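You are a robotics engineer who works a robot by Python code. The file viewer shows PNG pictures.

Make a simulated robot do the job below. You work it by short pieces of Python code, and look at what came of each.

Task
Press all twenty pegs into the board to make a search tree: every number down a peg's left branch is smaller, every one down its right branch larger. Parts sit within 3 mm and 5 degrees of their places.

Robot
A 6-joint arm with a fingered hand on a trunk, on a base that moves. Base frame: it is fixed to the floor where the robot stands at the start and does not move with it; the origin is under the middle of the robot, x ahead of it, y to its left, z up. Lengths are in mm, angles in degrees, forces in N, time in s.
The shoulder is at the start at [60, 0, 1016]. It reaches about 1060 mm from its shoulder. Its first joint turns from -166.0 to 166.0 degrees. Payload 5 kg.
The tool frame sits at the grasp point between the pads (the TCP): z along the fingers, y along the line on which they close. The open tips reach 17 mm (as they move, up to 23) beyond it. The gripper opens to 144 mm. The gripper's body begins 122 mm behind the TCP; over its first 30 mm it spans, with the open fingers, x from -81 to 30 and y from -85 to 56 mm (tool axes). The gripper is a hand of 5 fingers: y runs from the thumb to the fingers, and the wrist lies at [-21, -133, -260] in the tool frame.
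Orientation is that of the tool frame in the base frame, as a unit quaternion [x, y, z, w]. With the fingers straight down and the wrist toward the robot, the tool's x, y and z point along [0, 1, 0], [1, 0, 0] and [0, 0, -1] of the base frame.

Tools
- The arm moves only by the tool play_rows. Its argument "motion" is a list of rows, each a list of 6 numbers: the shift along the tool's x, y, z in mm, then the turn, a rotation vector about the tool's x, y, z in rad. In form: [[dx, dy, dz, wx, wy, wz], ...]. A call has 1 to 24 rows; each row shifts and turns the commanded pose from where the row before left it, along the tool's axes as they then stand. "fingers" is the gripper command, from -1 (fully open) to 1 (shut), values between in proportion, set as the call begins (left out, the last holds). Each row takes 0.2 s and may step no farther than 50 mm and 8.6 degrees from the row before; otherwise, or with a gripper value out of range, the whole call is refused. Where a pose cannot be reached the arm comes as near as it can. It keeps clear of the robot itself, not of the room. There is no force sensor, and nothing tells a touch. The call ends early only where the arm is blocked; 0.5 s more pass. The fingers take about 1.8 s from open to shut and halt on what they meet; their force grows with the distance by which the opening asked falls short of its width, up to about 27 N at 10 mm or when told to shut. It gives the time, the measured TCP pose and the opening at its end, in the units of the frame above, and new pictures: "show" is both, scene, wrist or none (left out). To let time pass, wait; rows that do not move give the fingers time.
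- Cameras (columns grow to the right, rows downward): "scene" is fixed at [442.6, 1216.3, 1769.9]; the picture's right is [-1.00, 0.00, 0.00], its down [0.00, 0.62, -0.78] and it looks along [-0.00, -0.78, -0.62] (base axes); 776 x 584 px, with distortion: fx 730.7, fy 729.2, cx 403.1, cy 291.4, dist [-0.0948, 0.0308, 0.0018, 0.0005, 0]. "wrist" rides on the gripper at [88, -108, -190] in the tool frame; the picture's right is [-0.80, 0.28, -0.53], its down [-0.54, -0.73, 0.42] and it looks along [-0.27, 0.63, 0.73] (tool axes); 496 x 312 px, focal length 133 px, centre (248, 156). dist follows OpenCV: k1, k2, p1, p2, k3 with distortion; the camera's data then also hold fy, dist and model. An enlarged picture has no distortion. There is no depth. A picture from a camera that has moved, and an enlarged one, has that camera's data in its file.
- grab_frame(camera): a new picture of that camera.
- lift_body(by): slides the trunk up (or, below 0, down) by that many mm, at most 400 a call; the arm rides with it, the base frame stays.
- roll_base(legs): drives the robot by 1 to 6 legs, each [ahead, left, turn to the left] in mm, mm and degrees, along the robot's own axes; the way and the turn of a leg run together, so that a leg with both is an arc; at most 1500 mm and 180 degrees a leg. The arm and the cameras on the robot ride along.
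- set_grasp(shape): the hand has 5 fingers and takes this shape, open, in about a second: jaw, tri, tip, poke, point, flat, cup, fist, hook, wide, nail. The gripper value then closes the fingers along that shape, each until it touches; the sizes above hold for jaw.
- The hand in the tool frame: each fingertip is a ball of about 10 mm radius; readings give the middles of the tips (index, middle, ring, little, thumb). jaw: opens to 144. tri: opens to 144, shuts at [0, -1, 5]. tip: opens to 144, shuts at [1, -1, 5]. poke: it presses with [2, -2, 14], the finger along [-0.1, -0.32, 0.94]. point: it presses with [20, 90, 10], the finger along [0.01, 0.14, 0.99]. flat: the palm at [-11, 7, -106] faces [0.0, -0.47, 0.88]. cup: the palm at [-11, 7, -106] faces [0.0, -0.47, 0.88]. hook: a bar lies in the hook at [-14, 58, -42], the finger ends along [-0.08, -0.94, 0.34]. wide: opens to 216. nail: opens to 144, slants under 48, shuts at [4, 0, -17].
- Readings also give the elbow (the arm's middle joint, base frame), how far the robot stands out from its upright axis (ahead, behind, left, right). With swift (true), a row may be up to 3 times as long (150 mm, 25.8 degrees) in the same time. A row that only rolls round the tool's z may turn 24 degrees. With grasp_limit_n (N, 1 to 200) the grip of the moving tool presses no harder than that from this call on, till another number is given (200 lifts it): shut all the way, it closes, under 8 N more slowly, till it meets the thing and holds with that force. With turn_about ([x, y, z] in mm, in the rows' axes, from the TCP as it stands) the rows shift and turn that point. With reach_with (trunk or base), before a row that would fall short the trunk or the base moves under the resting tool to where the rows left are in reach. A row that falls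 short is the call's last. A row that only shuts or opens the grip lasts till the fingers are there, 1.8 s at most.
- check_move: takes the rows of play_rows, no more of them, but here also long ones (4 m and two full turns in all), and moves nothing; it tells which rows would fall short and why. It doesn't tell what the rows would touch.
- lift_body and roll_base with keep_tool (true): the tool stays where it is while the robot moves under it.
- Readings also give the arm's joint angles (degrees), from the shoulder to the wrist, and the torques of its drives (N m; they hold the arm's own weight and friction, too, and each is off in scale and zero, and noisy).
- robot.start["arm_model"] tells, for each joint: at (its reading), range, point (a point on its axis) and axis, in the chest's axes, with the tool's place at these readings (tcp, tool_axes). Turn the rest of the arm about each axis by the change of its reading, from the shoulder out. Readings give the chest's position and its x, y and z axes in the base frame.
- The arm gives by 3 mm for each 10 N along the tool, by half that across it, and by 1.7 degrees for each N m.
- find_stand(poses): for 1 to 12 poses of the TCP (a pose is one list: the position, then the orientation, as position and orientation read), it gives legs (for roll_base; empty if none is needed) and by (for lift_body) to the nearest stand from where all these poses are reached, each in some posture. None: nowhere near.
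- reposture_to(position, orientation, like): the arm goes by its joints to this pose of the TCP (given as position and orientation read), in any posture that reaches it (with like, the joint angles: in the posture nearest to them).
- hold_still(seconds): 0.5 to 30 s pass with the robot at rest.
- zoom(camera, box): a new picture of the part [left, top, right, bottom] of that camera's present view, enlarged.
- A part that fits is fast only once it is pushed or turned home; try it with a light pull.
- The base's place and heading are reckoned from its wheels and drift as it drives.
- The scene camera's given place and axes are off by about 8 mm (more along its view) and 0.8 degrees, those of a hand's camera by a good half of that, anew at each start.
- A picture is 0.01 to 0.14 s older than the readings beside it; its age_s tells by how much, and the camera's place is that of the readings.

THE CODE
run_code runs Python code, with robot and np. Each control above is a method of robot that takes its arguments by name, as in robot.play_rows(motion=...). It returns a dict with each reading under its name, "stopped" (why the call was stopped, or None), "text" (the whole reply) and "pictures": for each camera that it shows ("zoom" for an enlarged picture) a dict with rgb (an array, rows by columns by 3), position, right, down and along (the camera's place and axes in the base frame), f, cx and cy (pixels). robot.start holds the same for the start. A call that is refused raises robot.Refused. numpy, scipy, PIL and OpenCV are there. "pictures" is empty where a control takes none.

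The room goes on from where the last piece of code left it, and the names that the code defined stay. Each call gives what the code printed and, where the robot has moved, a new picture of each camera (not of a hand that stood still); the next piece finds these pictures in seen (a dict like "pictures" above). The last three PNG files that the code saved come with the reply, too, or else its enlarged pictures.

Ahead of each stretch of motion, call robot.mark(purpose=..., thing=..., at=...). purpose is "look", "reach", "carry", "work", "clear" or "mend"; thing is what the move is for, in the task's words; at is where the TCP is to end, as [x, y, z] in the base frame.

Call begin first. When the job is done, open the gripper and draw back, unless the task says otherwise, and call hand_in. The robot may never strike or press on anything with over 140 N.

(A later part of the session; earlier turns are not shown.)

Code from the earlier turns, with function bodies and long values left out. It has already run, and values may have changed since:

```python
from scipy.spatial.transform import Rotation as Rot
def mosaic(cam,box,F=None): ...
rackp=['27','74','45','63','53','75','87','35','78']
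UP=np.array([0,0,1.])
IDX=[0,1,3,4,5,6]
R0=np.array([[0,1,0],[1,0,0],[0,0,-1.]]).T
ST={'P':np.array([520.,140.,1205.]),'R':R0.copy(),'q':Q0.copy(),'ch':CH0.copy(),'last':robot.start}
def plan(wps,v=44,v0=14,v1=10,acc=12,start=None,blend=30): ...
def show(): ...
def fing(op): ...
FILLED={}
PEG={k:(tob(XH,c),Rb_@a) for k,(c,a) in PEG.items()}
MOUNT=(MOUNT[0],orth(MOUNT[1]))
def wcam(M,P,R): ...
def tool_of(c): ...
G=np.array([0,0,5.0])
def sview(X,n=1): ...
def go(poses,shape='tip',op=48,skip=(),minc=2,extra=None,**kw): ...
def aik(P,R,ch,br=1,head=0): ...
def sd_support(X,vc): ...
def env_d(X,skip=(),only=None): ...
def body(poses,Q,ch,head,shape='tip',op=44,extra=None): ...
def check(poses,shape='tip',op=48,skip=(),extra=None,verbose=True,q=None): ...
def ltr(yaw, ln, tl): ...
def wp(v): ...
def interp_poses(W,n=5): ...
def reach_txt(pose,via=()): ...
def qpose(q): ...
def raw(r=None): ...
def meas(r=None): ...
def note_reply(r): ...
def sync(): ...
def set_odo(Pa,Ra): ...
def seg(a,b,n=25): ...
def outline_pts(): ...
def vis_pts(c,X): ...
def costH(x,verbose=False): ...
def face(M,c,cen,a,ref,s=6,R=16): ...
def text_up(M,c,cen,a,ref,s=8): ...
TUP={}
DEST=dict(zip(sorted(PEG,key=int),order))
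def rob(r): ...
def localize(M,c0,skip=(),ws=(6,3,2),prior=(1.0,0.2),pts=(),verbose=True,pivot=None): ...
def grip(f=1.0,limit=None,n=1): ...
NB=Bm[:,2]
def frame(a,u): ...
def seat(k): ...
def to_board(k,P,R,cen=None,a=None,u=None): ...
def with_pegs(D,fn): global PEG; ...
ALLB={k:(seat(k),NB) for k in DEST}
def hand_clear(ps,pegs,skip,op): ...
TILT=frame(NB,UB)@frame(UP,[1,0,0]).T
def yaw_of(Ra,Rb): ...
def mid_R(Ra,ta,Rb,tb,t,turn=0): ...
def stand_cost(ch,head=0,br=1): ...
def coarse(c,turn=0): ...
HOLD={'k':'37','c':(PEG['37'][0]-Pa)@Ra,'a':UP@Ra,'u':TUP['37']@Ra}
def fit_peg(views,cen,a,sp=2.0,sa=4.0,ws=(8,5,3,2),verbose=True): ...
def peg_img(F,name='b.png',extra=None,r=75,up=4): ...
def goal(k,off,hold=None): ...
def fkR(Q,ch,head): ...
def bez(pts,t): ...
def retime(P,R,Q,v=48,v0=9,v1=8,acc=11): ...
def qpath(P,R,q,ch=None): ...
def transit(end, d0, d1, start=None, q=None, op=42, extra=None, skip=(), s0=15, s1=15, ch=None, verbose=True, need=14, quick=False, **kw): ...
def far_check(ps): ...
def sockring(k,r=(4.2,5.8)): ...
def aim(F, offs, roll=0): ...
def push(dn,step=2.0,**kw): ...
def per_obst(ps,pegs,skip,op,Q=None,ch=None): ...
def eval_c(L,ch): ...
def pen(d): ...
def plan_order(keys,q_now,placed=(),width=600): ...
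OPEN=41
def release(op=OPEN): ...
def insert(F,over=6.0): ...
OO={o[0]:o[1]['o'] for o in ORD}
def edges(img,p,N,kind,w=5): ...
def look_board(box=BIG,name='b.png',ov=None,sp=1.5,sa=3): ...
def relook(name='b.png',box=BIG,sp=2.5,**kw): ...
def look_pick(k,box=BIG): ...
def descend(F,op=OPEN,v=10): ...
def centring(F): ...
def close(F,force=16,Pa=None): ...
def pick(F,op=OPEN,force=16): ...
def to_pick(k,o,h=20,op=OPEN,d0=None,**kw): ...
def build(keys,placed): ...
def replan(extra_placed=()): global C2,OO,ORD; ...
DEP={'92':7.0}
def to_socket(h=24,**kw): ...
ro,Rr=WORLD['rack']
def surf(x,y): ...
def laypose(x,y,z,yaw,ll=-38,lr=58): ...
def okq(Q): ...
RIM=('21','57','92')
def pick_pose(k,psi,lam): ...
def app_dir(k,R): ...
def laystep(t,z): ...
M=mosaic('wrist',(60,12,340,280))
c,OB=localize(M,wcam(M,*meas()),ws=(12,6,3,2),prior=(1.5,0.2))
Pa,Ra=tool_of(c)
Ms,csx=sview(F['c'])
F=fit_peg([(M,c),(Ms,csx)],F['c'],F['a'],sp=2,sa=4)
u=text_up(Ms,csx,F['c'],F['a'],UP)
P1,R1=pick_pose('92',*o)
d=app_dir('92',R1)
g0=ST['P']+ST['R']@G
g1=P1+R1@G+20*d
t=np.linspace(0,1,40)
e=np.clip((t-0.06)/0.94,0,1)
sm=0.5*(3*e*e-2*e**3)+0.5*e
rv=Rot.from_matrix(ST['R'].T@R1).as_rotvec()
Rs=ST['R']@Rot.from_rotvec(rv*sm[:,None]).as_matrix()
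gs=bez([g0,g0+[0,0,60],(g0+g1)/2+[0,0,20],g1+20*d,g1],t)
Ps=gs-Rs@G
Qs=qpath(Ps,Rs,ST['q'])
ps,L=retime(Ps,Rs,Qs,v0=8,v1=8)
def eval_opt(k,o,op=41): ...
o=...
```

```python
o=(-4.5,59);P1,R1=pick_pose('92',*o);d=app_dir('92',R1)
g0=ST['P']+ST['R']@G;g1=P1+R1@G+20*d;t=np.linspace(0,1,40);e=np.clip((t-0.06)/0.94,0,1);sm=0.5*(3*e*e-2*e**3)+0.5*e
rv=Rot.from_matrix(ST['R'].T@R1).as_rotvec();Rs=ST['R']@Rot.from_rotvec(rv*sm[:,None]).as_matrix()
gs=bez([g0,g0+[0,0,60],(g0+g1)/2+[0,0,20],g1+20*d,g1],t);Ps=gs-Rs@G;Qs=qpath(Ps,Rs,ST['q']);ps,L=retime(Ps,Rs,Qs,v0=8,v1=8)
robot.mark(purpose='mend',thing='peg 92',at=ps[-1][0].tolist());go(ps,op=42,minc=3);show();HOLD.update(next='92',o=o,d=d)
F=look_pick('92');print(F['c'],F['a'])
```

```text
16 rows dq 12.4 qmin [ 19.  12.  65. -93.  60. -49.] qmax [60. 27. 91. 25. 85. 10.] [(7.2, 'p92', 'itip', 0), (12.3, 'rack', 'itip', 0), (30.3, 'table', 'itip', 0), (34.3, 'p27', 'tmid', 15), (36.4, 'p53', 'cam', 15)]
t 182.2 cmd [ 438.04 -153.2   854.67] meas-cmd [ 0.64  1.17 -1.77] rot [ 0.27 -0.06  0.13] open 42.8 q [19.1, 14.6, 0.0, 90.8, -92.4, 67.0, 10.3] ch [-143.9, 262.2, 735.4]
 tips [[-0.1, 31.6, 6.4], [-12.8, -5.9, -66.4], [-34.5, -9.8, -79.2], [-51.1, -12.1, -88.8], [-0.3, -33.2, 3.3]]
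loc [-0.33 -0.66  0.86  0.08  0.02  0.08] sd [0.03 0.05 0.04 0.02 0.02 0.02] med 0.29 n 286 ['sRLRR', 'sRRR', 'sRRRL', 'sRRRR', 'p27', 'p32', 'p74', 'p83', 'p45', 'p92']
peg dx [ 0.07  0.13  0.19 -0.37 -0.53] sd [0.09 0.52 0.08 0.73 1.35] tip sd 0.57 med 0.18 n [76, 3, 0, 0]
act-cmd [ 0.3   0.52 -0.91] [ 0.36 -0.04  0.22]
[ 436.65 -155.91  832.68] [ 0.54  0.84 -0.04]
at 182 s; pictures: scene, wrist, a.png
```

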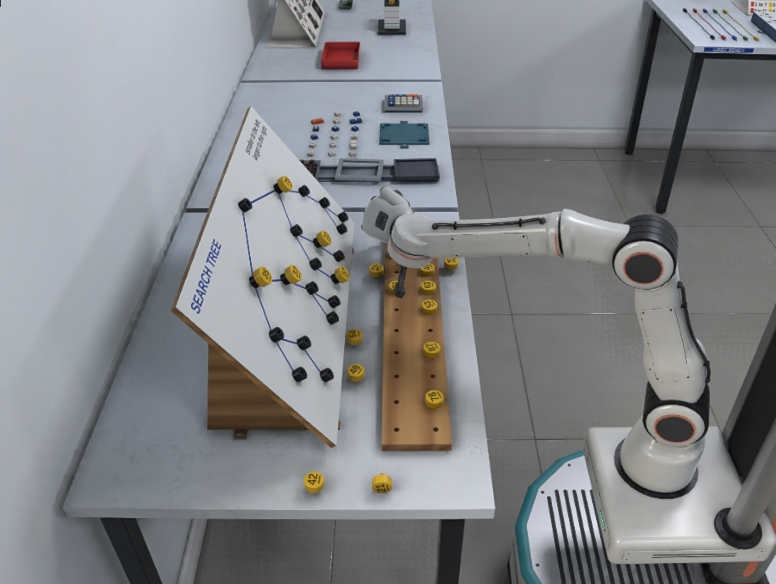

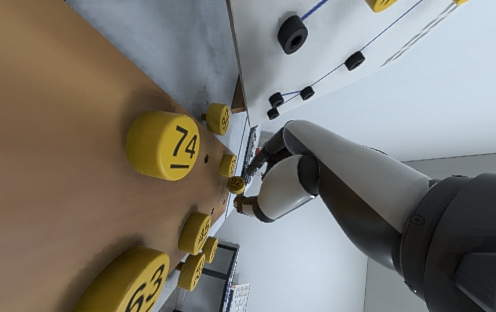

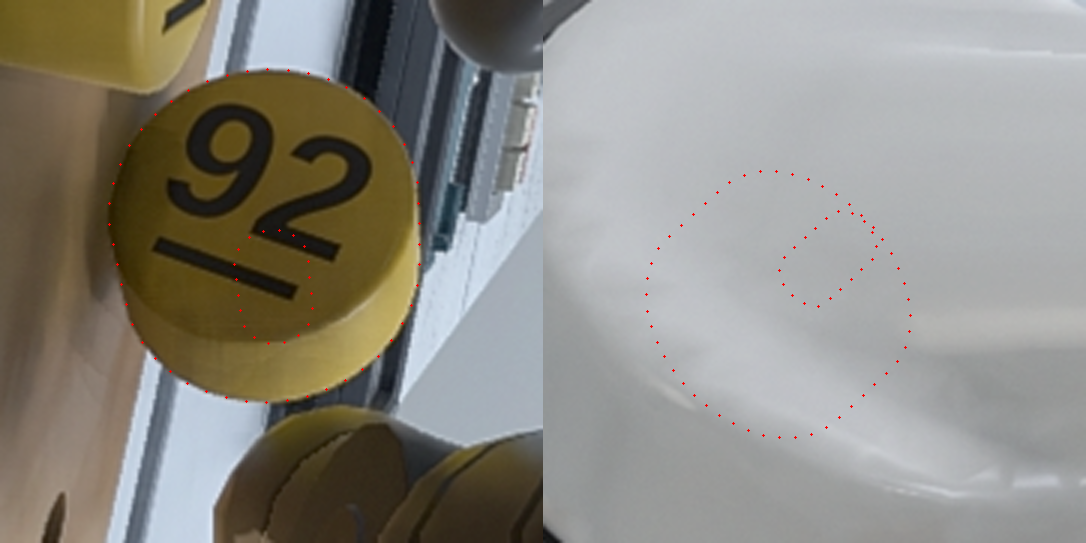

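```python
def descend(F,op=OPEN,v=10,purpose='reach'):
    k=HOLD['next'];assert np.linalg.norm(F['x'][:3])<1.5 and np.linalg.norm(F['Pa']-ST['P'])<4
    P,R=pick_pose(k,*HOLD['o']);tg=P-(F['Pa']-ST['P']);d=HOLD['d'];L=np.linalg.norm(ST['P']-tg);e0=meas()[0]-ST['P']
    ps=plan([(tg+d*L*0.55,R)+(5,),(tg,R)],v=v,v0=7,v1=2.5,acc=3.5 if v<=10 else 5)
    robot.mark(purpose=purpose,thing='peg '+k,at=tg.tolist());go(ps,op=op,minc=-2.5);print('drift in descent',meas()[0]-ST['P']-e0,ST['last']['fingertips'][::4])
descend(F,42,purpose='mend');F2,e=centring(F);assert abs(e[0])<2.2 and abs(e[1])<2.2 and abs(e[2])<2.5
F=close(F2,16,F2['Pa'])
```

```text
4 rows dq 1.2 qmin [ 19.  15.  91. -94.  66.  11.] qmax [ 19.  15.  93. -93.  67.  13.] [(3.2, 'rack', 'ttip', 3), (6.2, 'p92', 'ttip', 2), (21.2, 'table', 'ttip', 3), (23.8, 'p53', 'cam', 3), (24.1, 'p74', 'cam', 3)]
drift in descent [-0.89 -2.34  1.98] [[-0.1, 31.6, 6.4], [-0.3, -33.2, 3.3]]
loc [ 0.1   1.03 -0.51  0.03  0.07  0.  ] sd [0.04 0.05 0.05 0.02 0.02 0.02] med 0.28 n 254 ['sRLRR', 'sRRR', 'sRRRL', 'sRRRR', 'p27', 'p32', 'p74', 'p83', 'p45', 'p92']
peg dx [-0.04  0.1  -0.03  0.1  -0.86] sd [0.09 0.64 0.07 0.72 1.53] tip sd 0.66 med 0.18 n [62, 5, 0, 0]
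act-cmd [-0.15 -0.13 -0.3 ] [ 0.38 -0.01  0.18]
off the planned pinch (tool axes) [-0.93  0.01  0.37]
t 185.5 cmd [ 435.12 -157.86  836.2 ] meas-cmd [-0.15 -0.97  0.4 ] rot [ 0.44 -0.03  0.13] open 27.3 q [19.7, 15.0, 0.0, 92.8, -93.4, 65.5, 13.3] ch [-143.9, 262.2, 735.4]
 tips [[0.3, 22.1, 4.5], [-11.9, -4.4, -82.7], [-36.3, -8.7, -92.6], [-52.1, -8.2, -98.9], [0.2, -22.5, 3.8]]
pinch width 44.6
peg dx [ 0.15  0.95 -0.17  0.42 -0.47] sd [0.3  0.43 0.6  0.74 1.17] tip sd 0.46 med 0.34 n [45, 7]
in hand [ 4.36  0.89 -0.56] [ 0.55 -0.01 -0.84]
at 186 s; pictures: scene, wrist, a.png, b.png
```

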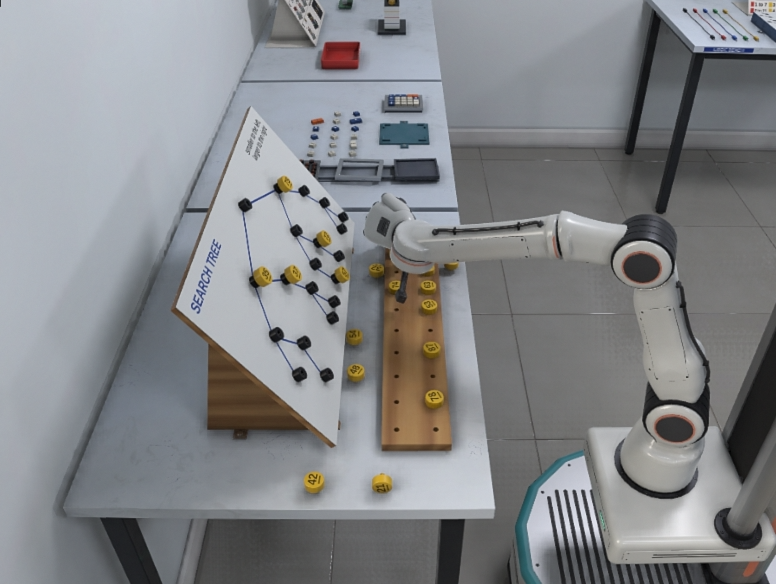

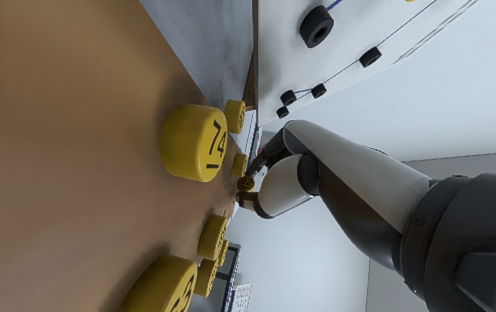

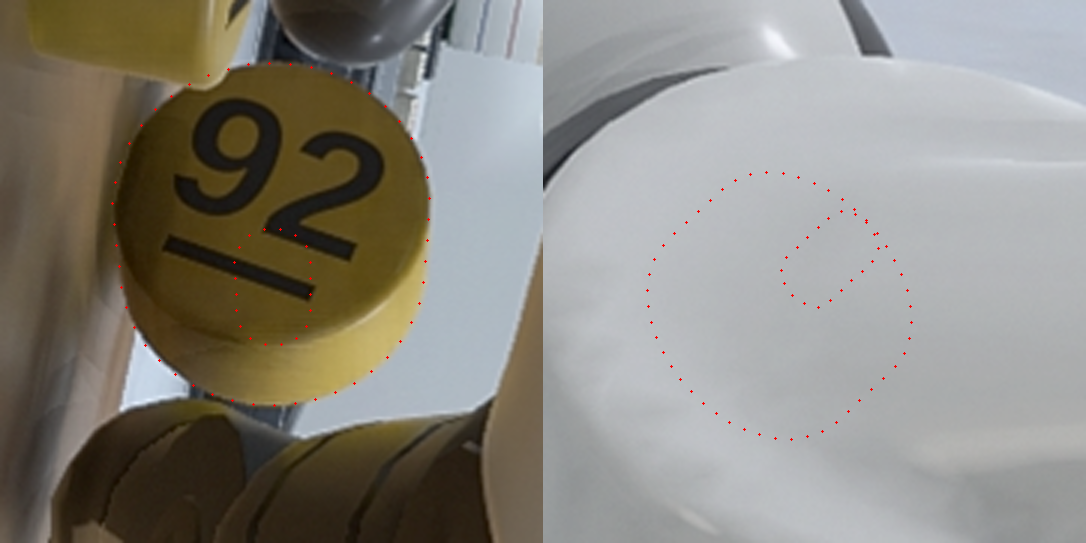

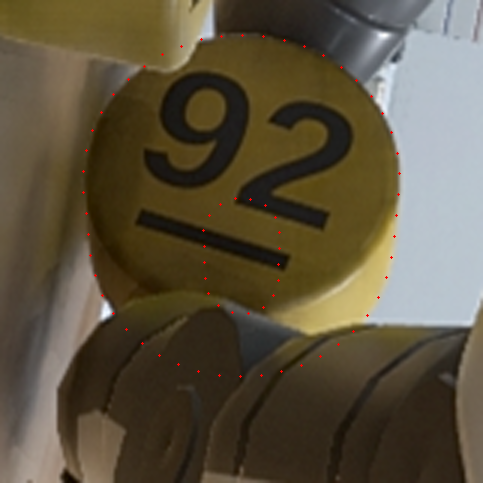

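```python
for off in(24,0,-6): print(off,aik(*goal('92',off),ST['ch'],1,ST['head'])[0,IDX].round())
u_=text_up(*F2['views'][0],F2['c'],F2['a'],UP);print(u_,TUP['92'])
F=to_socket()
```

```text
24 [  58.   56.   36.   61.  106. -111.]
0 [  56.   60.   31.   62.  104. -109.]
-6 [  56.   62.   29.   62.  103. -108.]
[ 0.83 -0.53  0.16] [ 0.84 -0.52  0.15]
transit 21 rows slack 1.0 mode 1 25 [90, 0, 110] margin 29 q6min 38 end q [  58.   56.   36.   61.  106. -111.] clr [-1. 21. 41. 62. 63. 59. 54. 43. 33. 23. 14.]
21 rows dq 14.5 qmin [  19.    8.   36.  -94.   38. -112.] qmax [ 58.  56.  92.  61. 106.  12.] [(4.2, 'rack', 'held', 0), (11.8, 'sRRRR', 'held', 20), (22.2, 'table', 'held', 0), (26.0, 'board', 'held', 20), (26.2, 'p27', 'tmid', 0)]
t 190.1 cmd [ 547.78 -167.99  899.01] meas-cmd [0.19 0.92 0.19] rot [ 0.27 -0.05  0.  ] open 27.9 q [57.9, 55.9, 0.0, 36.9, 61.2, 105.6, -110.8] ch [-143.9, 261.2, 735.4]
 tips [[1.5, 22.8, 5.7], [-11.5, -3.3, -84.1], [-36.4, -6.1, -93.1], [-52.0, -8.1, -100.0], [0.2, -22.5, 3.8]]
loc [-0.73 -1.46 -1.14  0.06 -0.14 -0.11] sd [0.14 0.08 0.08 0.01 0.03 0.02] med 0.23 n 594 ['s0', 'sLL', 'sLLR', 'sLRR', 'sLRRL', 'sLRRR', 'sRL', 'sRLL', 'sRLRR', 'sRR', 'sRRR', 'sRRRL', 'p27', 'p32', 'p37', 'p35', 'p57', 'p75', 'p72']
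peg dx [ 0.1   0.74 -0.2   0.45 -0.23] sd [0.05 0.05 0.05 0.33 0.27] tip sd 0.11 med 0.24 n [69, 12, 75, 18]
tip vs socket mouth [-0.32 -1.26 11.71] top vs seat [-0.16 -1.14 23.71] tilt [0.34 0.26] act-cmd [ 0.54 -1.09 -0.09] in hand [ 4.85  0.88 -0.  ] [ 0.54 -0.   -0.84]
text angle 2.228326418536664
at 190 s; pictures: scene, wrist, c.png
```

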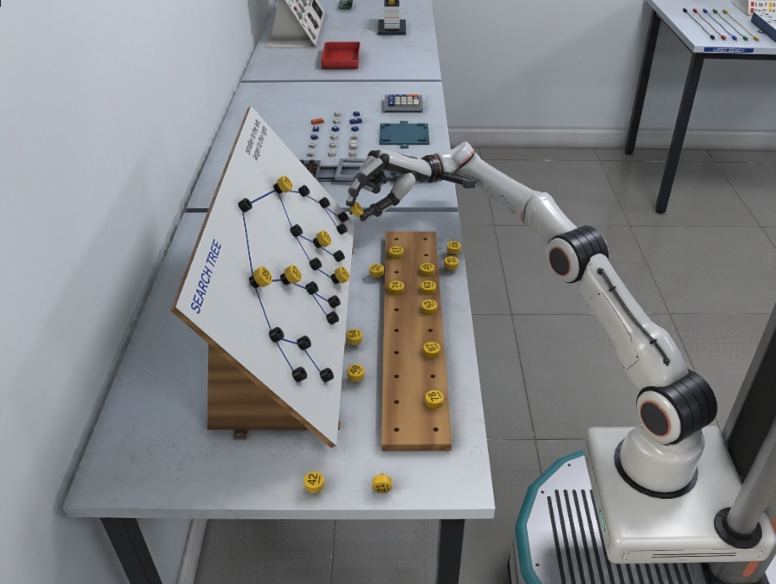

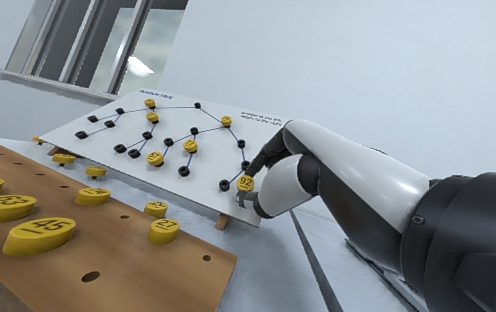

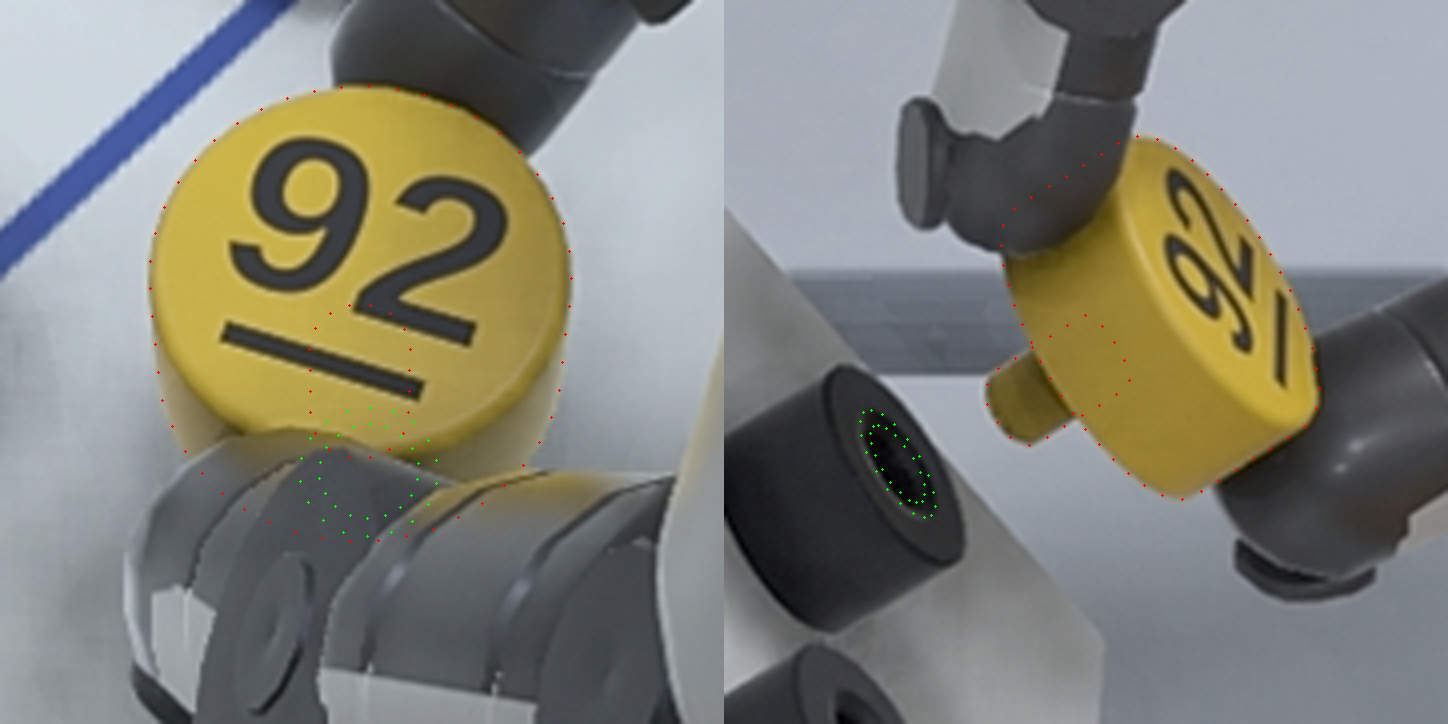

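```python
print(qpath(*map(np.array,zip(*aim(F,[12,0,-6],roll=-F['roll']))),ST['q'])[:,IDX].round())
ok,F2=insert(F)
```

```text
[[  57.   55.   40.   64.  103. -111.]
 [  56.   57.   38.   64.  102. -110.]
 [  56.   58.   37.   64.  101. -110.]]
14 rows dq 4.3 qmin [  56.   54.   37.   63.  101. -111.] qmax [  57.   58.   41.   64.  103. -110.] [(5.4, 'board', 'itip', 9), (21.2, 'table', 'wr', 9), (22.3, 'sRRR', 'idip', 9), (25.9, 'suppR', 'itip', 9), (32.1, 'sRRRL', 'itip', 9)]
t 193.3 cmd [ 566.79 -167.96  886.95] meas-cmd [-0.12 -1.02 -0.25] rot [ 0.29 -0.2  -0.28] open 26.6 q [56.7, 56.9, 0.0, 37.8, 64.4, 102.0, -110.2] ch [-143.7, 261.2, 735.4]
 tips [[1.5, 22.8, 5.7], [-11.5, -3.3, -84.1], [-36.4, -6.1, -93.1], [-52.0, -8.1, -100.0], [-0.3, -23.7, 4.9]]
loc [ 0.39  0.15 -1.3  -0.   -0.18  0.12] sd [0.11 0.07 0.07 0.01 0.03 0.02] med 0.24 n 569 ['s0', 'sLL', 'sLRR', 'sLRRL', 'sLRRR', 'sRL', 'sRLL', 'sRLRR', 'sRR', 'sRRR', 'sRRRL', 'p27', 'p32', 'p37', 'p35', 'p57', 'p75', 'p72']
peg dx [ 0.07  0.24 -0.47 -0.47 -0.31] sd [0.05 0.05 0.05 0.39 0.26] tip sd 0.13 med 0.2 n [67, 9, 84, 0]
tip vs socket mouth [  0.05  -0.11 -12.13] top vs seat [ 0.16 -0.41 -0.14] tilt [ 0.24 -0.66] act-cmd [ 0.88 -1.12 -1.1 ] in hand [4.86 0.5  0.39] [ 0.54 -0.01 -0.84]
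92 SEATED
at 193 s; pictures: scene, wrist, b.png
```

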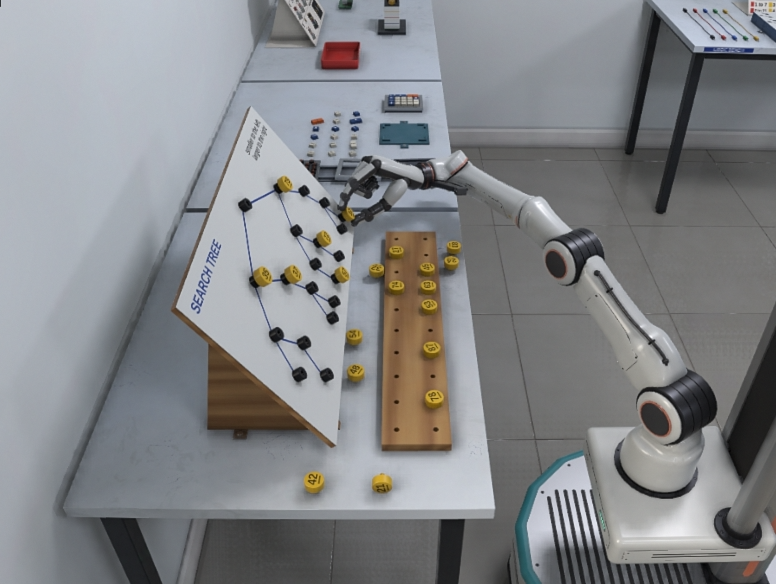

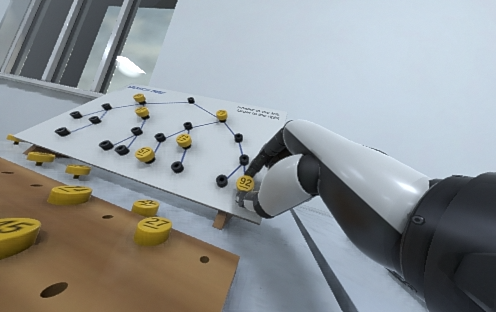

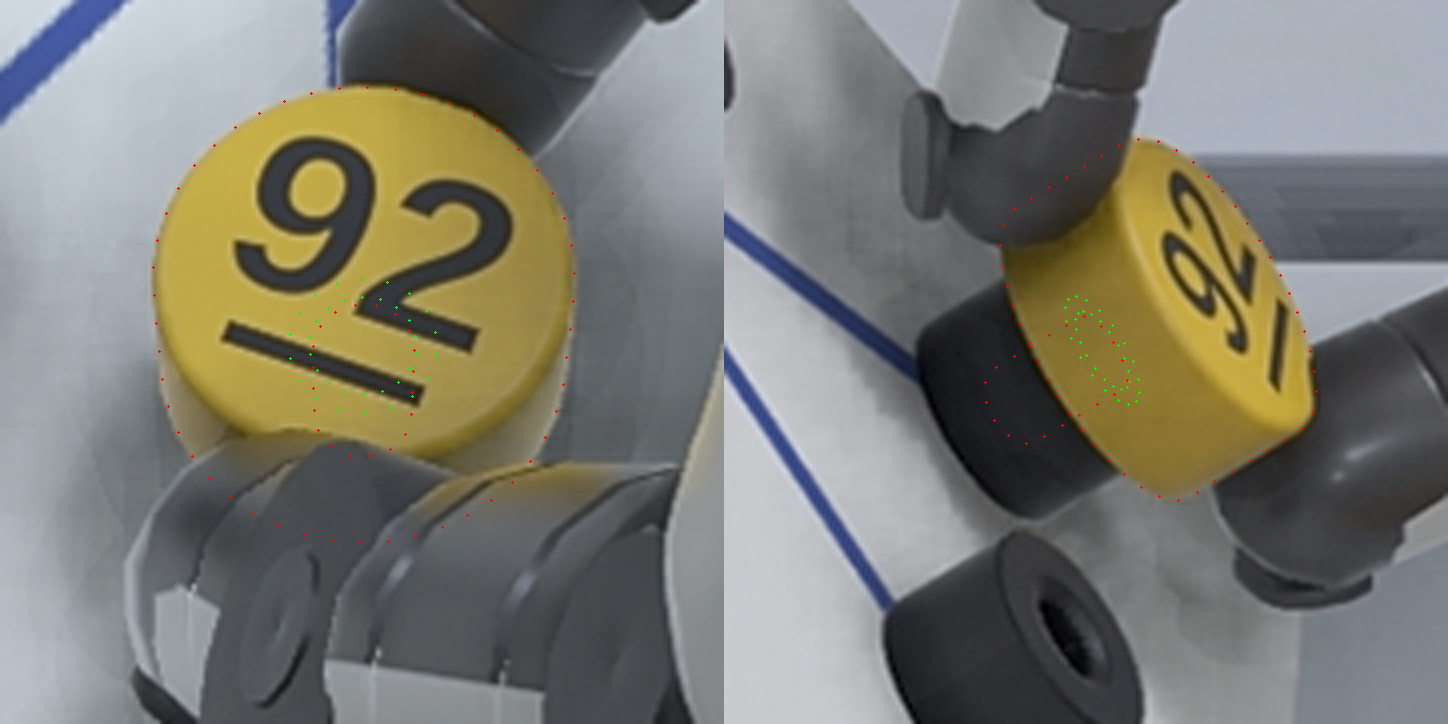

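```python
release();show();print(FILLED)
replan()
```

```text
t 194.8 cmd [ 566.79 -167.96  886.95] meas-cmd [ 0.68 -1.42 -0.25] rot [ 0.29 -0.2  -0.28] open 40.8 q [56.7, 57.0, 0.0, 37.7, 64.3, 102.1, -110.2] ch [-143.9, 261.2, 735.4]
 tips [[0.7, 30.2, 6.5], [-12.1, -6.6, -70.0], [-35.2, -9.5, -82.8], [-51.3, -13.1, -90.8], [-0.4, -32.3, 3.2]]
{'LR': '37', 'L': '35', 'RLLR': '57', 'R': '75', 'RLR': '72', 'RRRR': '92'}
{'21': 5, '24': 37, '27': 83, '32': 93, '42': 4, '45': 163, '48': 4, '53': 126, '54': 3, '63': 184, '74': 139, '78': 121, '83': 63, '87': 151}
84.34461208586332
83 RRRL (0, 0) rho -179 fix 8.3 {} {} [ 57.   9.  85.  11.  79. -87.] [ 36.  36.  38. -26. 110. 108.]
63 RL (-120, 0) rho -124 fix 13.3 {} {} [ 13.  14.  78. -78. 122.  63.] [ 11.  19.  58. -48.  80. 106.]
74 RLRR (-105, 0) rho -109 fix 13.3 {} {} [ 12.  19.  71. -74. 112.  56.] [ 20.   2.  97. -46.  43. 115.]
54 RLL (-90, -10) rho -93 fix 5.1 {} {'72': 7.8} [ -3.  17.  76. -68.  98.  71.] [  7.  -1. 105. -80.  38. 147.]
48 LRRR (-90, 0) rho -65 fix 3.7 {} {} [-12.  27.  61. -79. 123.  57.] [   4.   -8.  120. -109.   33.  151.]
87 RRR (-95, 0) rho -118 fix 13.3 {} {} [ -9.   3.  92. -75. 117.  65.] [ 31.  21.  64. -31.  59.  92.]
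27 LLRL (-100, 0) rho -111 fix 13.3 {} {} [ 24.  25.  63. -67. 101.  47.] [-23.   4.  95. -74.  81. 142.]
42 LRRL (-15, 20) rho -12 fix 10.7 {} {} [-32.  38.  46. -70. 100.  10.] [  -0.   -9.  126. -149.   41.  131.]
45 LRR (-115, 0) rho -133 fix 13.3 {} {} [ 20.  15.  76. -74. 112.  59.] [  1.  10.  75. -51.  82. 125.]
53 0 (-65, 0) rho -91 fix 13.3 {} {} [ 11.  -8. 103. -54.  77.  41.] [  2.  28.  38. -61.  76.  87.]
21 LLL (4, 50) rho -5 fix 9.4 {} {} [-45.  28.  71. -89. 104.  -2.] [  10.    6.  113.  112.   65. -128.]
24 LL (-45, 0) rho -143 fix 8.5 {} {} [ 41.  -7. 103. -18.  55.  -8.] [-17.  31.  36. -67. 118. 123.]
78 RR (-80, 0) rho -104 fix 13.3 {} {} [-24.   3.  92. -75. 117.  65.] [ 26.  20.  61. -36.  55.  88.]
32 LLR (-85, 0) rho -157 fix 10.8 {} {} [ 19.  22.  68. -61.  90.  44.] [-11.  17.  61. -49. 102. 142.]
at 195 s; pictures: scene, wrist
```

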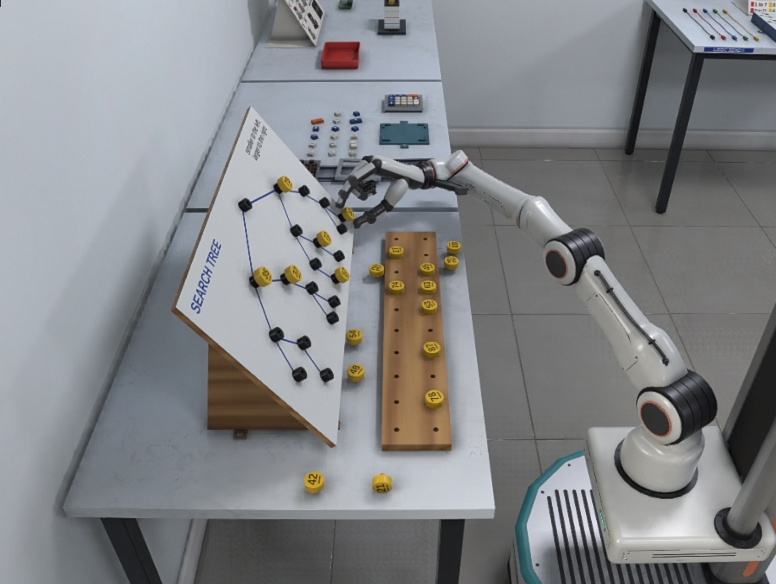

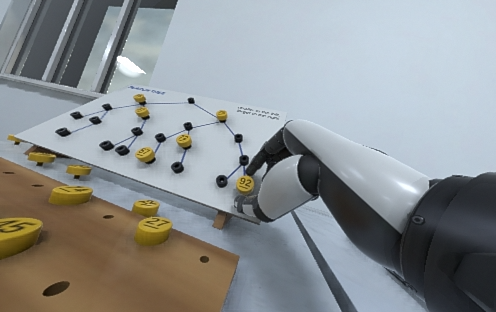

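```python
F=to_pick('83',OO['83'])
```

```text
option ((8.3, 'rack', 21.6, 'table'), (10.8, 'board', 19.0, 'sRRR'), array([ 57.,   9.,  85.,  11.,  79., -87.]), array([ 36.,  36.,  38., -26., 110., 108.]))
transit 12 rows slack 1.0 mode 1 25 [0, 0, 0] margin 30 q6min 82 end q [ 57.   9.  82.   9.  82. -87.] clr [ 6. 12. 20. 37. 47. 45. 42. 29. 23. 19. 13.]
12 rows dq 7.3 qmin [  57.    9.   40.    9.   82. -111.] qmax [ 61.  55.  82.  64. 103. -87.] [(6.5, 'p92', 'ttip', 0), (11.4, 'p83', 'itip', 11), (12.4, 'rack', 'itip', 11), (18.0, 'sRRRR', 'ttip', 0), (22.2, 'board', 'itip', 0)]
t 197.6 cmd [ 334.07 -128.53  844.5 ] meas-cmd [-0.18 -1.85  0.6 ] rot [ 0.16 -0.32  0.22] open 41.0 q [57.2, 9.6, 0.0, 82.1, 9.4, 82.3, -87.4] ch [-144.3, 261.7, 735.4]
 tips [[-0.9, 30.8, 6.0], [-12.4, -6.1, -67.1], [-35.4, -9.3, -78.3], [-52.4, -11.9, -87.4], [-0.4, -32.3, 3.2]]
loc [-0.38  1.45 -0.05 -0.01  0.05 -0.07] sd [0.08 0.05 0.13 0.02 0.02 0.02] med 0.23 n 583 ['sLRRR', 'sRLL', 'sRLRR', 'sRR', 'sRRR', 'sRRRL', 'p27', 'p32', 'p74', 'p54', 'p83', 'p24', 'p45', 'p63', 'p53', 'p57', 'p72', 'p92']
peg dx [ 0.06 -0.17 -0.35  0.05 -0.07] sd [0.04 0.06 0.08 0.4  0.36] tip sd 0.14 med 0.15 n [89, 3, 86, 9]
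act-cmd [-0.57 -0.4   0.55] [ 0.15 -0.28  0.15]
at 198 s; pictures: scene, wrist, a.png
```

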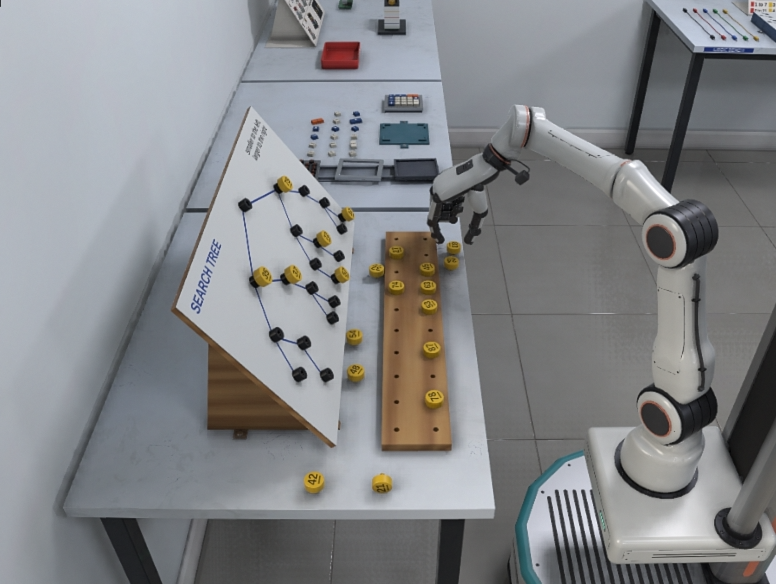

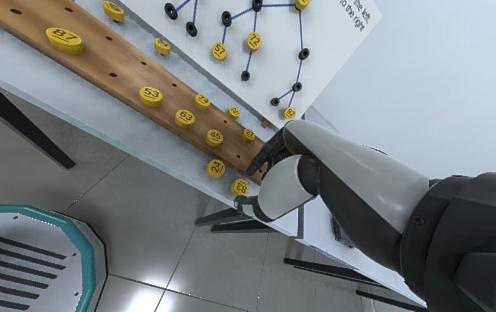

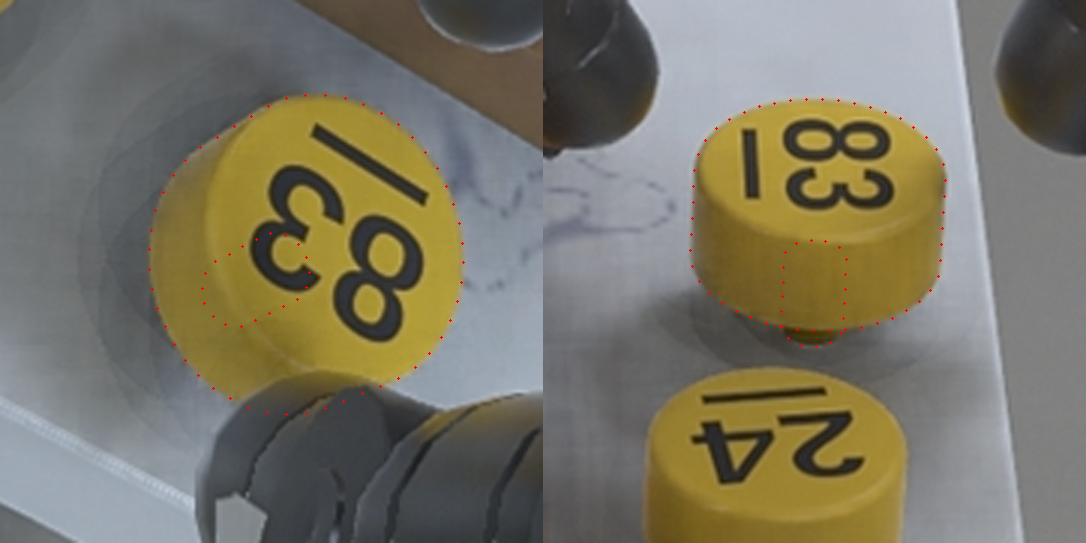

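```python
def per_obst(ps,pegs,skip,op,Q=None,ch=None,soft=None):
    soft=TIPSOFT[0] if soft is None else soft
    def f():
        X,rad,N=body(ps,Q,ch,ST['head'],op=op);D=env_d(X.reshape(-1,3),skip);tipm=np.array([n in('itip','ttip') for n in N]);out={}
        for k,v in D.items():
            if k in skip: continue
            v=v.reshape(X.shape[:2])-rad
            if k=='rack' and soft: v=v+np.where(tipm,12,0)
            if k=='table': v=v+np.where(tipm,3,0)
            out[k]=v.min(1)
        return out
    return with_pegs(pegs,f)
TIPSOFT=[False]
def eval_opt(k,o,op=41):
    pk=pick_pose(k,*o);pb=to_board(k,*pk);others={j:v for j,v in PEG.items() if j!=k}
    qa=aik(*pk,ST['ch'],1,ST['head']);qb=aik(*pb,ST['ch'],1,ST['head'])
    A=per_obst([pk],others,(),op,qa,ST['ch'],soft=k in rackp);B_=per_obst([(pb[0]-NB,pb[1])],others,('s'+DEST[k],),op,qb,ST['ch'],soft=False)
    a=sorted((round(float(v[0]),1),j) for j,v in A.items());b=sorted((round(float(v[0]),1),j) for j,v in B_.items())
    return a[0]+a[1],b[0]+b[1],qa[0,IDX].round(),qb[0,IDX].round()
for psi in(-50,-40,-30,20,30,35,40,45,50,55,60): print(psi,eval_opt('83',(psi,0)))
for k in OO: print(k,OO[k],eval_opt(k,OO[k]))
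```

```text
-50 ((6.3, 'rack', 12.6, 'table'), (4.0, 'p92', 10.8, 'board'), array([ 46.,  -2.,  98., -18.,  55.,  -8.]), array([ 44.,  54., -50., -13., 141., 132.]))
-40 ((2.5, 'rack', 12.6, 'table'), (10.3, 'p92', 10.8, 'board'), array([ 48.,  -1.,  97.,  -8.,  55., -26.]), array([ 43.,  53., -50., -20., 141., 123.]))
-30 ((-0.4, 'rack', 12.6, 'table'), (10.8, 'board', 16.2, 'p92'), array([ 51.,   1.,  95.,   1.,  59., -44.]), array([ 41.,  52., -50., -25., 140., 116.]))
20 ((-1.8, 'rack', 12.6, 'table'), (10.8, 'board', 21.4, 'p92'), array([  58.,   17.,   75.,    7.,   97., -111.]), array([ 33.,  27.,  55., -26.,  89., 105.]))
30 ((0.2, 'rack', 12.6, 'table'), (10.8, 'board', 15.8, 'p92'), array([  58.,   22.,   69.,    3.,  107., -123.]), array([ 32.,  22.,  63., -27.,  79., 104.]))
35 ((1.6, 'rack', 12.6, 'table'), (10.8, 'board', 12.7, 'p92'), array([  58.,   24.,   66.,    0.,  112., -128.]), array([ 32.,  20.,  66., -27.,  74., 103.]))
40 ((3.3, 'rack', 11.3, 'p24'), (9.5, 'p92', 10.8, 'board'), array([  57.,   26.,   63.,   -3.,  117., -135.]), array([ 31.,  19.,  70., -28.,  69., 102.]))
45 ((5.2, 'rack', 8.2, 'p24'), (6.2, 'p92', 10.8, 'board'), array([  57.,   28.,   59.,   -6.,  123., -141.]), array([ 31.,  17.,  73., -28.,  64., 102.]))
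50 ((5.4, 'p24', 7.4, 'rack'), (2.9, 'p92', 10.7, 'sRRRR'), array([  57.,   31.,   55.,  -10.,  129., -148.]), array([ 31.,  15.,  77., -29.,  59., 101.]))
55 ((3.1, 'p24', 9.7, 'rack'), (-0.4, 'p92', 8.1, 'sRRRR'), array([  56.,   33.,   52.,  -15.,  136., -155.]), array([ 30.,  14.,  80., -29.,  53., 101.]))
60 ((0.9, 'p24', 12.2, 'rack'), (-3.5, 'p92', 5.6, 'sRRRR'), array([  56.,   36.,   48.,  -21.,  143., -163.]), array([ 30.,  13.,  83., -30.,  48., 100.]))
83 (0, 0) ((-3.7, 'rack', 12.6, 'table'), (10.8, 'board', 19.0, 'sRRR'), array([ 57.,   9.,  85.,  11.,  79., -87.]), array([ 36.,  37.,  38., -26., 111., 108.]))
63 (-120, 0) ((9.6, 'p45', 11.8, 'p53'), (14.5, 'board', 19.3, 'p72'), array([ 13.,  14.,  78., -78., 122.,  63.]), array([ 11.,  19.,  58., -48.,  81., 106.]))
74 (-105, 0) ((13.3, 'rack', 22.3, 'table'), (14.5, 'board', 16.5, 'p57'), array([ 12.,  19.,  71., -74., 112.,  56.]), array([ 20.,   2.,  97., -46.,  43., 115.]))
54 (-90, -10) ((5.1, 'board', 12.7, 'table'), (7.9, 'p72', 10.9, 'board'), array([ -3.,  17.,  76., -68.,  98.,  71.]), array([  7.,  -1., 105., -80.,  38., 147.]))
48 (-90, 0) ((8.4, 'board', 12.6, 'table'), (3.7, 'sLRRL', 10.8, 'board'), array([-12.,  27.,  61., -79., 123.,  56.]), array([   5.,   -8.,  120., -109.,   33.,  151.]))
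87 (-95, 0) ((13.3, 'rack', 22.3, 'table'), (14.5, 'board', 23.5, 'p92'), array([ -9.,   3.,  92., -75., 117.,  65.]), array([ 31.,  21.,  64., -31.,  59.,  92.]))
27 (-100, 0) ((13.3, 'rack', 17.8, 'p32'), (14.5, 'board', 33.8, 'suppL'), array([ 24.,  25.,  63., -67., 101.,  47.]), array([-23.,   4.,  95., -74.,  81., 142.]))
42 (-15, 20) ((12.5, 'table', 12.8, 'board'), (10.7, 'board', 16.4, 'sLRR'), array([-32.,  38.,  46., -70.,  99.,  10.]), array([  -0.,   -9.,  126., -149.,   41.,  131.]))
45 (-115, 0) ((9.3, 'p63', 13.3, 'rack'), (13.5, 'p37', 14.5, 'board'), array([ 20.,  15.,  76., -74., 112.,  58.]), array([  1.,  10.,  75., -51.,  82., 125.]))
53 (-65, 0) ((9.2, 'p63', 13.3, 'rack'), (14.5, 'board', 96.4, 'sRL'), array([ 11.,  -8., 103., -54.,  77.,  41.]), array([  2.,  28.,  38., -61.,  76.,  87.]))
21 (4, 50) ((5.7, 'table', 38.0, 'p42'), (11.0, 'sLLR', 11.4, 'board'), array([-45.,  28.,  71., -89., 104.,  -2.]), array([  10.,    6.,  113.,  112.,   65., -128.]))
24 (-45, 0) ((-3.3, 'rack', 12.6, 'table'), (10.8, 'board', 20.9, 'sLLR'), array([ 41.,  -7., 103., -18.,  55.,  -8.]), array([-17.,  31.,  36., -67., 118., 123.]))
78 (-80, 0) ((13.3, 'rack', 22.3, 'table'), (14.5, 'board', 30.5, 'suppR'), array([-24.,   3.,  92., -75., 117.,  65.]), array([ 26.,  21.,  61., -36.,  55.,  88.]))
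32 (-85, 0) ((5.5, 'rack', 12.6, 'table'), (10.8, 'board', 21.1, 'sLL'), array([ 19.,  22.,  68., -61.,  90.,  44.]), array([-11.,  18.,  61., -49., 102., 142.]))
at 198 s; pictures: none, as the robot has not moved
```

```python
def build(keys,placed):
    REST={k:PEG[k] for k in keys};C={}
    for k in keys:
        opts=[(p,l) for p in(-8,-4,0,4,8) for l in(45,50,55,60,65,70,75)] if k in RIM else [(p,l) for p in range(-180,180,5) for l in((-20,-15,-10,-5,0,5,10,20,30,40) if k in('48','54','42','24') else (-20,-10,0,10,20,30))]
        pk=[pick_pose(k,*o) for o in opts];pb=[to_board(k,*p) for p in pk];so=k in rackp
        A=per_obst(pk,REST,('p'+k,),41,soft=so);A2=per_obst(pk,ALLB,('p'+k,),41,soft=so);B1=per_obst([(p-1*NB,R) for p,R in pb],ALLB,('p'+k,'s'+DEST[k]),41);B2=per_obst(pb,REST,('p'+k,'s'+DEST[k]),41);L=[]
        for i,o in enumerate(opts):
            fix=min(min(v[i] for j,v in A.items() if j[0]!='p'),min(v[i] for j,v in B1.items() if j[0]!='p'))
            if fix<3: continue
            rem={j[1:]:min(v[i],B2[j][i]) for j,v in A.items() if j[0]=='p' and min(v[i],B2[j][i])<9};pla={j[1:]:min(v[i],A2[j][i]) for j,v in B1.items() if j[0]=='p' and min(v[i],A2[j][i])<9}
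            if any(pla.get(j,99)<3 for j in placed): continue
            y=yaw_of(pk[i][1],TILT.T@pb[i][1])
            for turn in ([0] if abs(y)<140 else [0,-int(np.sign(y))]):
                c=dict(k=k,o=o,pk=pk[i],pb=pb[i],fix=fix,rem=rem,pla=pla,bow=k in RIM,turn=turn,rho=yaw_of(R0,TILT.T@pb[i][1]));c['path']=coarse(c,turn);L.append(c)
        C[k]=L
    return C
DEP['83']=5.0;DEP['24']=4.0;DEP.pop('92',None)
print(eval_opt('83',(42,0)))
replan(extra_placed=('83',))
```

```text
((4.5, 'rack', 10.6, 'p24'), (8.3, 'p92', 11.8, 'board'), array([  57.,   27.,   61.,   -4.,  120., -137.]), array([ 31.,  18.,  71., -28.,  67., 102.]))
{'21': 9, '24': 3, '27': 82, '32': 10, '42': 4, '45': 163, '48': 4, '53': 126, '54': 3, '63': 184, '74': 138, '78': 120, '87': 152}
85.15621641284409
53 0 (30, 0) rho 4 fix 13.3 {} {} [ 36.   1.  94.  10.  86. -98.] [ 21.  14.  71.  78.  27. -93.]
24 LL (-60, -5) rho -158 fix 3.6 {} {} [ 39.  -8. 104. -27.  56.  14.] [-16.  37.  25. -68. 127. 130.]
78 RR (-90, 0) rho -114 fix 13.3 {} {} [-24.   7.  87. -79. 126.  67.] [ 26.  25.  52. -37.  67.  89.]
32 LLR (-90, 0) rho -162 fix 8.3 {} {} [ 18.  24.  65. -64.  95.  46.] [-10.  18.  59. -46. 103. 144.]
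74 RLRR (-105, 0) rho -109 fix 13.3 {} {} [ 12.  19.  71. -74. 112.  56.] [ 20.   2.  97. -46.  43. 115.]
54 RLL (-90, -10) rho -93 fix 5.1 {} {'72': 7.8} [ -3.  17.  76. -68.  98.  71.] [  7.  -1. 105. -80.  38. 147.]
48 LRRR (-90, 0) rho -65 fix 3.7 {} {} [-12.  27.  61. -79. 123.  56.] [   5.   -8.  120. -109.   33.  151.]
87 RRR (-95, 0) rho -118 fix 13.3 {} {} [ -9.   3.  92. -75. 117.  65.] [ 31.  21.  64. -31.  59.  92.]
27 LLRL (-100, 0) rho -111 fix 13.3 {} {} [ 24.  25.  63. -67. 101.  47.] [-23.   4.  95. -74.  81. 142.]
42 LRRL (-15, 20) rho -12 fix 10.7 {} {} [-32.  38.  46. -70.  99.  10.] [  -0.   -9.  126. -149.   41.  131.]
45 LRR (-115, 0) rho -133 fix 13.3 {} {} [ 20.  15.  76. -74. 112.  58.] [  1.  10.  75. -51.  82. 125.]
63 RL (-110, 0) rho -114 fix 13.3 {} {} [ 13.  10.  83. -73. 112.  61.] [ 11.  15.  66. -50.  71. 106.]
21 LLL (4, 60) rho -5 fix 5.8 {} {} [-47.  32.  70. -99. 110.  -7.] [   6.    0.  116.  124.   52. -134.]
at 198 s; pictures: none, as the robot has not moved
```

```python
o=(42,0);HOLD['o']=o;P1,R1=pick_pose('83',*o);ps=plan([(P1+14*UP,R1)],v=48,v0=16,v1=12,acc=16)
robot.mark(purpose='reach',thing='peg 83',at=P1.tolist());go(ps,op=41,minc=3);F=look_pick('83')
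descend(F);F2,e=centring(F)
```

```text
8 rows dq 8.7 qmin [  57.   10.   58.   -5.   84. -137.] qmax [ 58.  27.  81.   9. 123. -90.] [(8.6, 'p83', 'ttip', 7), (10.7, 'rack', 'itip', 3), (15.4, 'p24', 'itip', 7), (24.6, 'table', 'itip', 7), (44.2, 'p45', 'idip', 7)]
loc [-0.26  0.8   0.23  0.1  -0.06 -0.13] sd [0.11 0.06 0.14 0.02 0.02 0.01] med 0.22 n 788 ['sLLR', 'sLLRL', 'sLRR', 'sLRRL', 'sLRRR', 'sRL', 'sRLL', 'sRLRR', 'p32', 'p74', 'p54', 'p48', 'p42', 'p83', 'p24', 'p45', 'p63', 'p53', 'p87', 'p78', 'p37', 'p57', 'p72']
peg dx [ 0.06 -0.06 -0.27 -0.12 -0.2 ] sd [0.04 0.05 0.06 0.43 0.33] tip sd 0.15 med 0.19 n [93, 4, 80, 9]
act-cmd [ 0.16 -0.45 -0.47] [0.05 0.09 0.05]
3 rows dq 1.6 qmin [  57.   27.   60.   -5.  120. -137.] qmax [  57.   27.   61.   -4.  121. -137.] [(4.9, 'rack', 'itip', 2), (5.7, 'p83', 'ttip', 1), (10.5, 'p24', 'idip', 2), (11.0, 'table', 'itip', 2), (39.8, 'p45', 'idip', 2)]
drift in descent [-0.54 -0.45  1.73] [[-0.9, 30.8, 6.0], [-0.4, -32.3, 3.2]]
loc [-0.53  1.43 -1.02  0.2   0.05  0.04] sd [0.11 0.06 0.13 0.01 0.02 0.01] med 0.21 n 799 ['sLLR', 'sLLRL', 'sLRR', 'sLRRL', 'sLRRR', 'sRL', 'sRLL', 'sRLRR', 'p32', 'p74', 'p54', 'p48', 'p42', 'p83', 'p24', 'p45', 'p63', 'p53', 'p87', 'p78', 'p37', 'p57', 'p72']
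peg dx [ 0.03 -0.08 -0.27 -0.19 -0.23] sd [0.05 0.05 0.06 0.43 0.34] tip sd 0.15 med 0.19 n [87, 6, 72, 9]
act-cmd [-0.66 -0.27  0.01] [ 0.14  0.2  -0.04]
off the planned pinch (tool axes) [ 0.68 -0.49 -0.48]
at 201 s; pictures: scene, wrist, a.png
```

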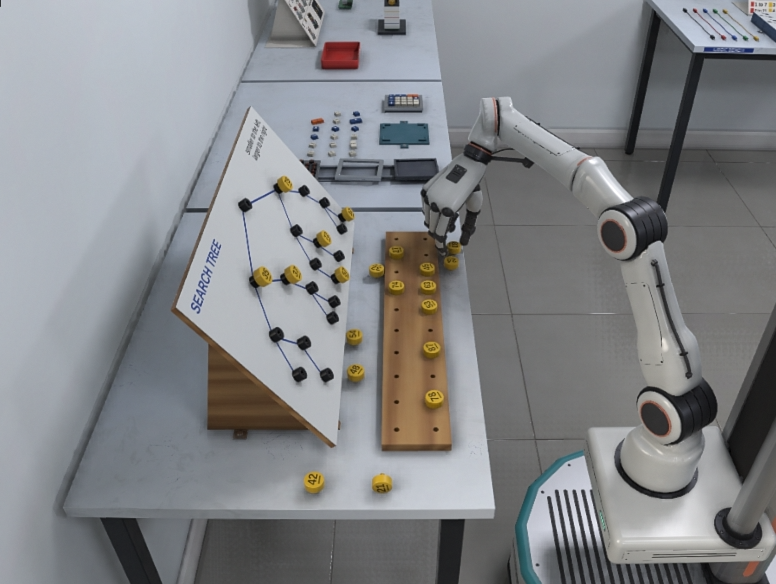

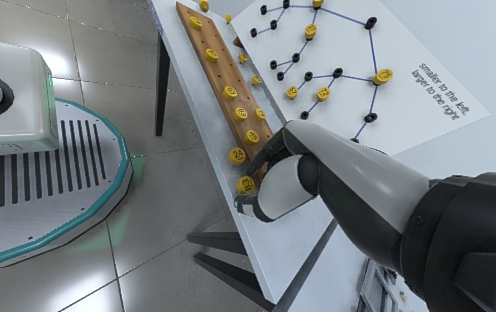

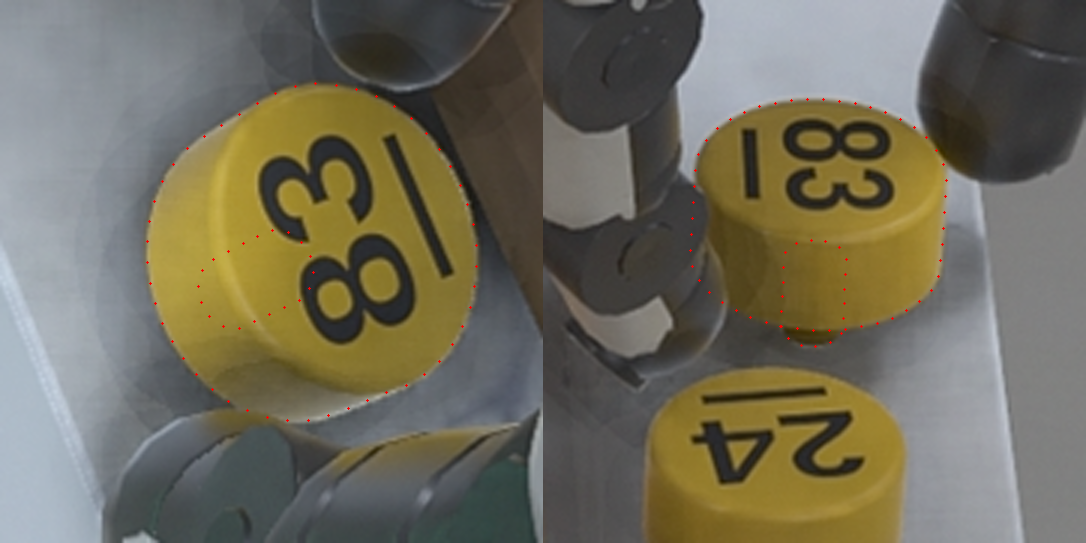

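```python
F=close(F2,16,F2['Pa']);F=to_socket()
```

```text
t 202.4 cmd [ 333.91 -128.08  825.97] meas-cmd [-0.22 -1.7   1.33] rot [-0.06  0.15 -0.08] open 24.9 q [57.5, 27.0, 0.0, 60.8, -4.4, 120.3, -137.2] ch [-144.2, 261.5, 735.4]
 tips [[1.6, 21.8, 6.0], [-11.9, -5.2, -79.7], [-34.9, -8.4, -90.3], [-51.4, -8.4, -98.3], [0.7, -23.3, 3.7]]
pinch width 45.1
peg dx [ 0.58 -0.5  -0.5   1.1   0.52] sd [0.2  0.29 0.5  0.85 0.94] tip sd 0.59 med 0.19 n [66, 6]
in hand [-0.22  0.04 -0.01] [-0.02  0.01 -1.  ]
transit 27 rows slack 1.0 mode 1 25 [0, 0, 0] margin 28 q6min 52 end q [ 32.  16.  71. -28.  70.  99.] clr [ 0. 23. 30. 29. 40. 41. 48. 57. 39. 24. 14.]
27 rows dq 14.3 qmin [  32.    7.   57.  -28.   53. -137.] qmax [ 60.  28.  86.  26. 124.  99.] [(6.0, 'table', 'held', 0), (11.8, 'sRRRL', 'held', 26), (13.3, 'rack', 'itip', 0), (14.9, 'p24', 'itip', 0), (17.7, 'p92', 'itip', 26)]
t 208.6 cmd [ 545.35 -116.71  901.35] meas-cmd [-0.27 -1.26 -0.45] rot [ 0.18 -0.03 -0.03] open 25.2 q [32.6, 16.1, 0.0, 71.2, -27.6, 70.2, 98.1] ch [-144.8, 262.9, 735.5]
 tips [[1.6, 21.8, 6.0], [-12.4, -3.7, -83.2], [-36.4, -6.3, -93.0], [-52.1, -7.5, -99.8], [0.7, -23.3, 3.7]]
loc [ 0.52  0.69 -0.03 -0.03  0.2  -0.05] sd [0.1  0.05 0.11 0.05 0.09 0.04] med 0.19 n 214 ['sRLRR', 'sRR', 'sRRR', 'sRRRL', 'p32', 'p74', 'p92']
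peg dx [ 0.67 -0.26 -0.6   0.37 -1.49] sd [0.05 0.06 0.09 0.4  0.33] tip sd 0.14 med 0.22 n [67, 5, 48, 17]
tip vs socket mouth [ 0.31 -0.56 10.64] top vs seat [ 1.   -0.32 22.63] tilt [1.51 0.53] act-cmd [ 0.57 -0.25 -0.47] in hand [0.07 0.37 0.88] [ 0.    0.02 -1.  ]
text angle -1.4794382398194807
at 209 s; pictures: scene, wrist, b.png, c.png
```

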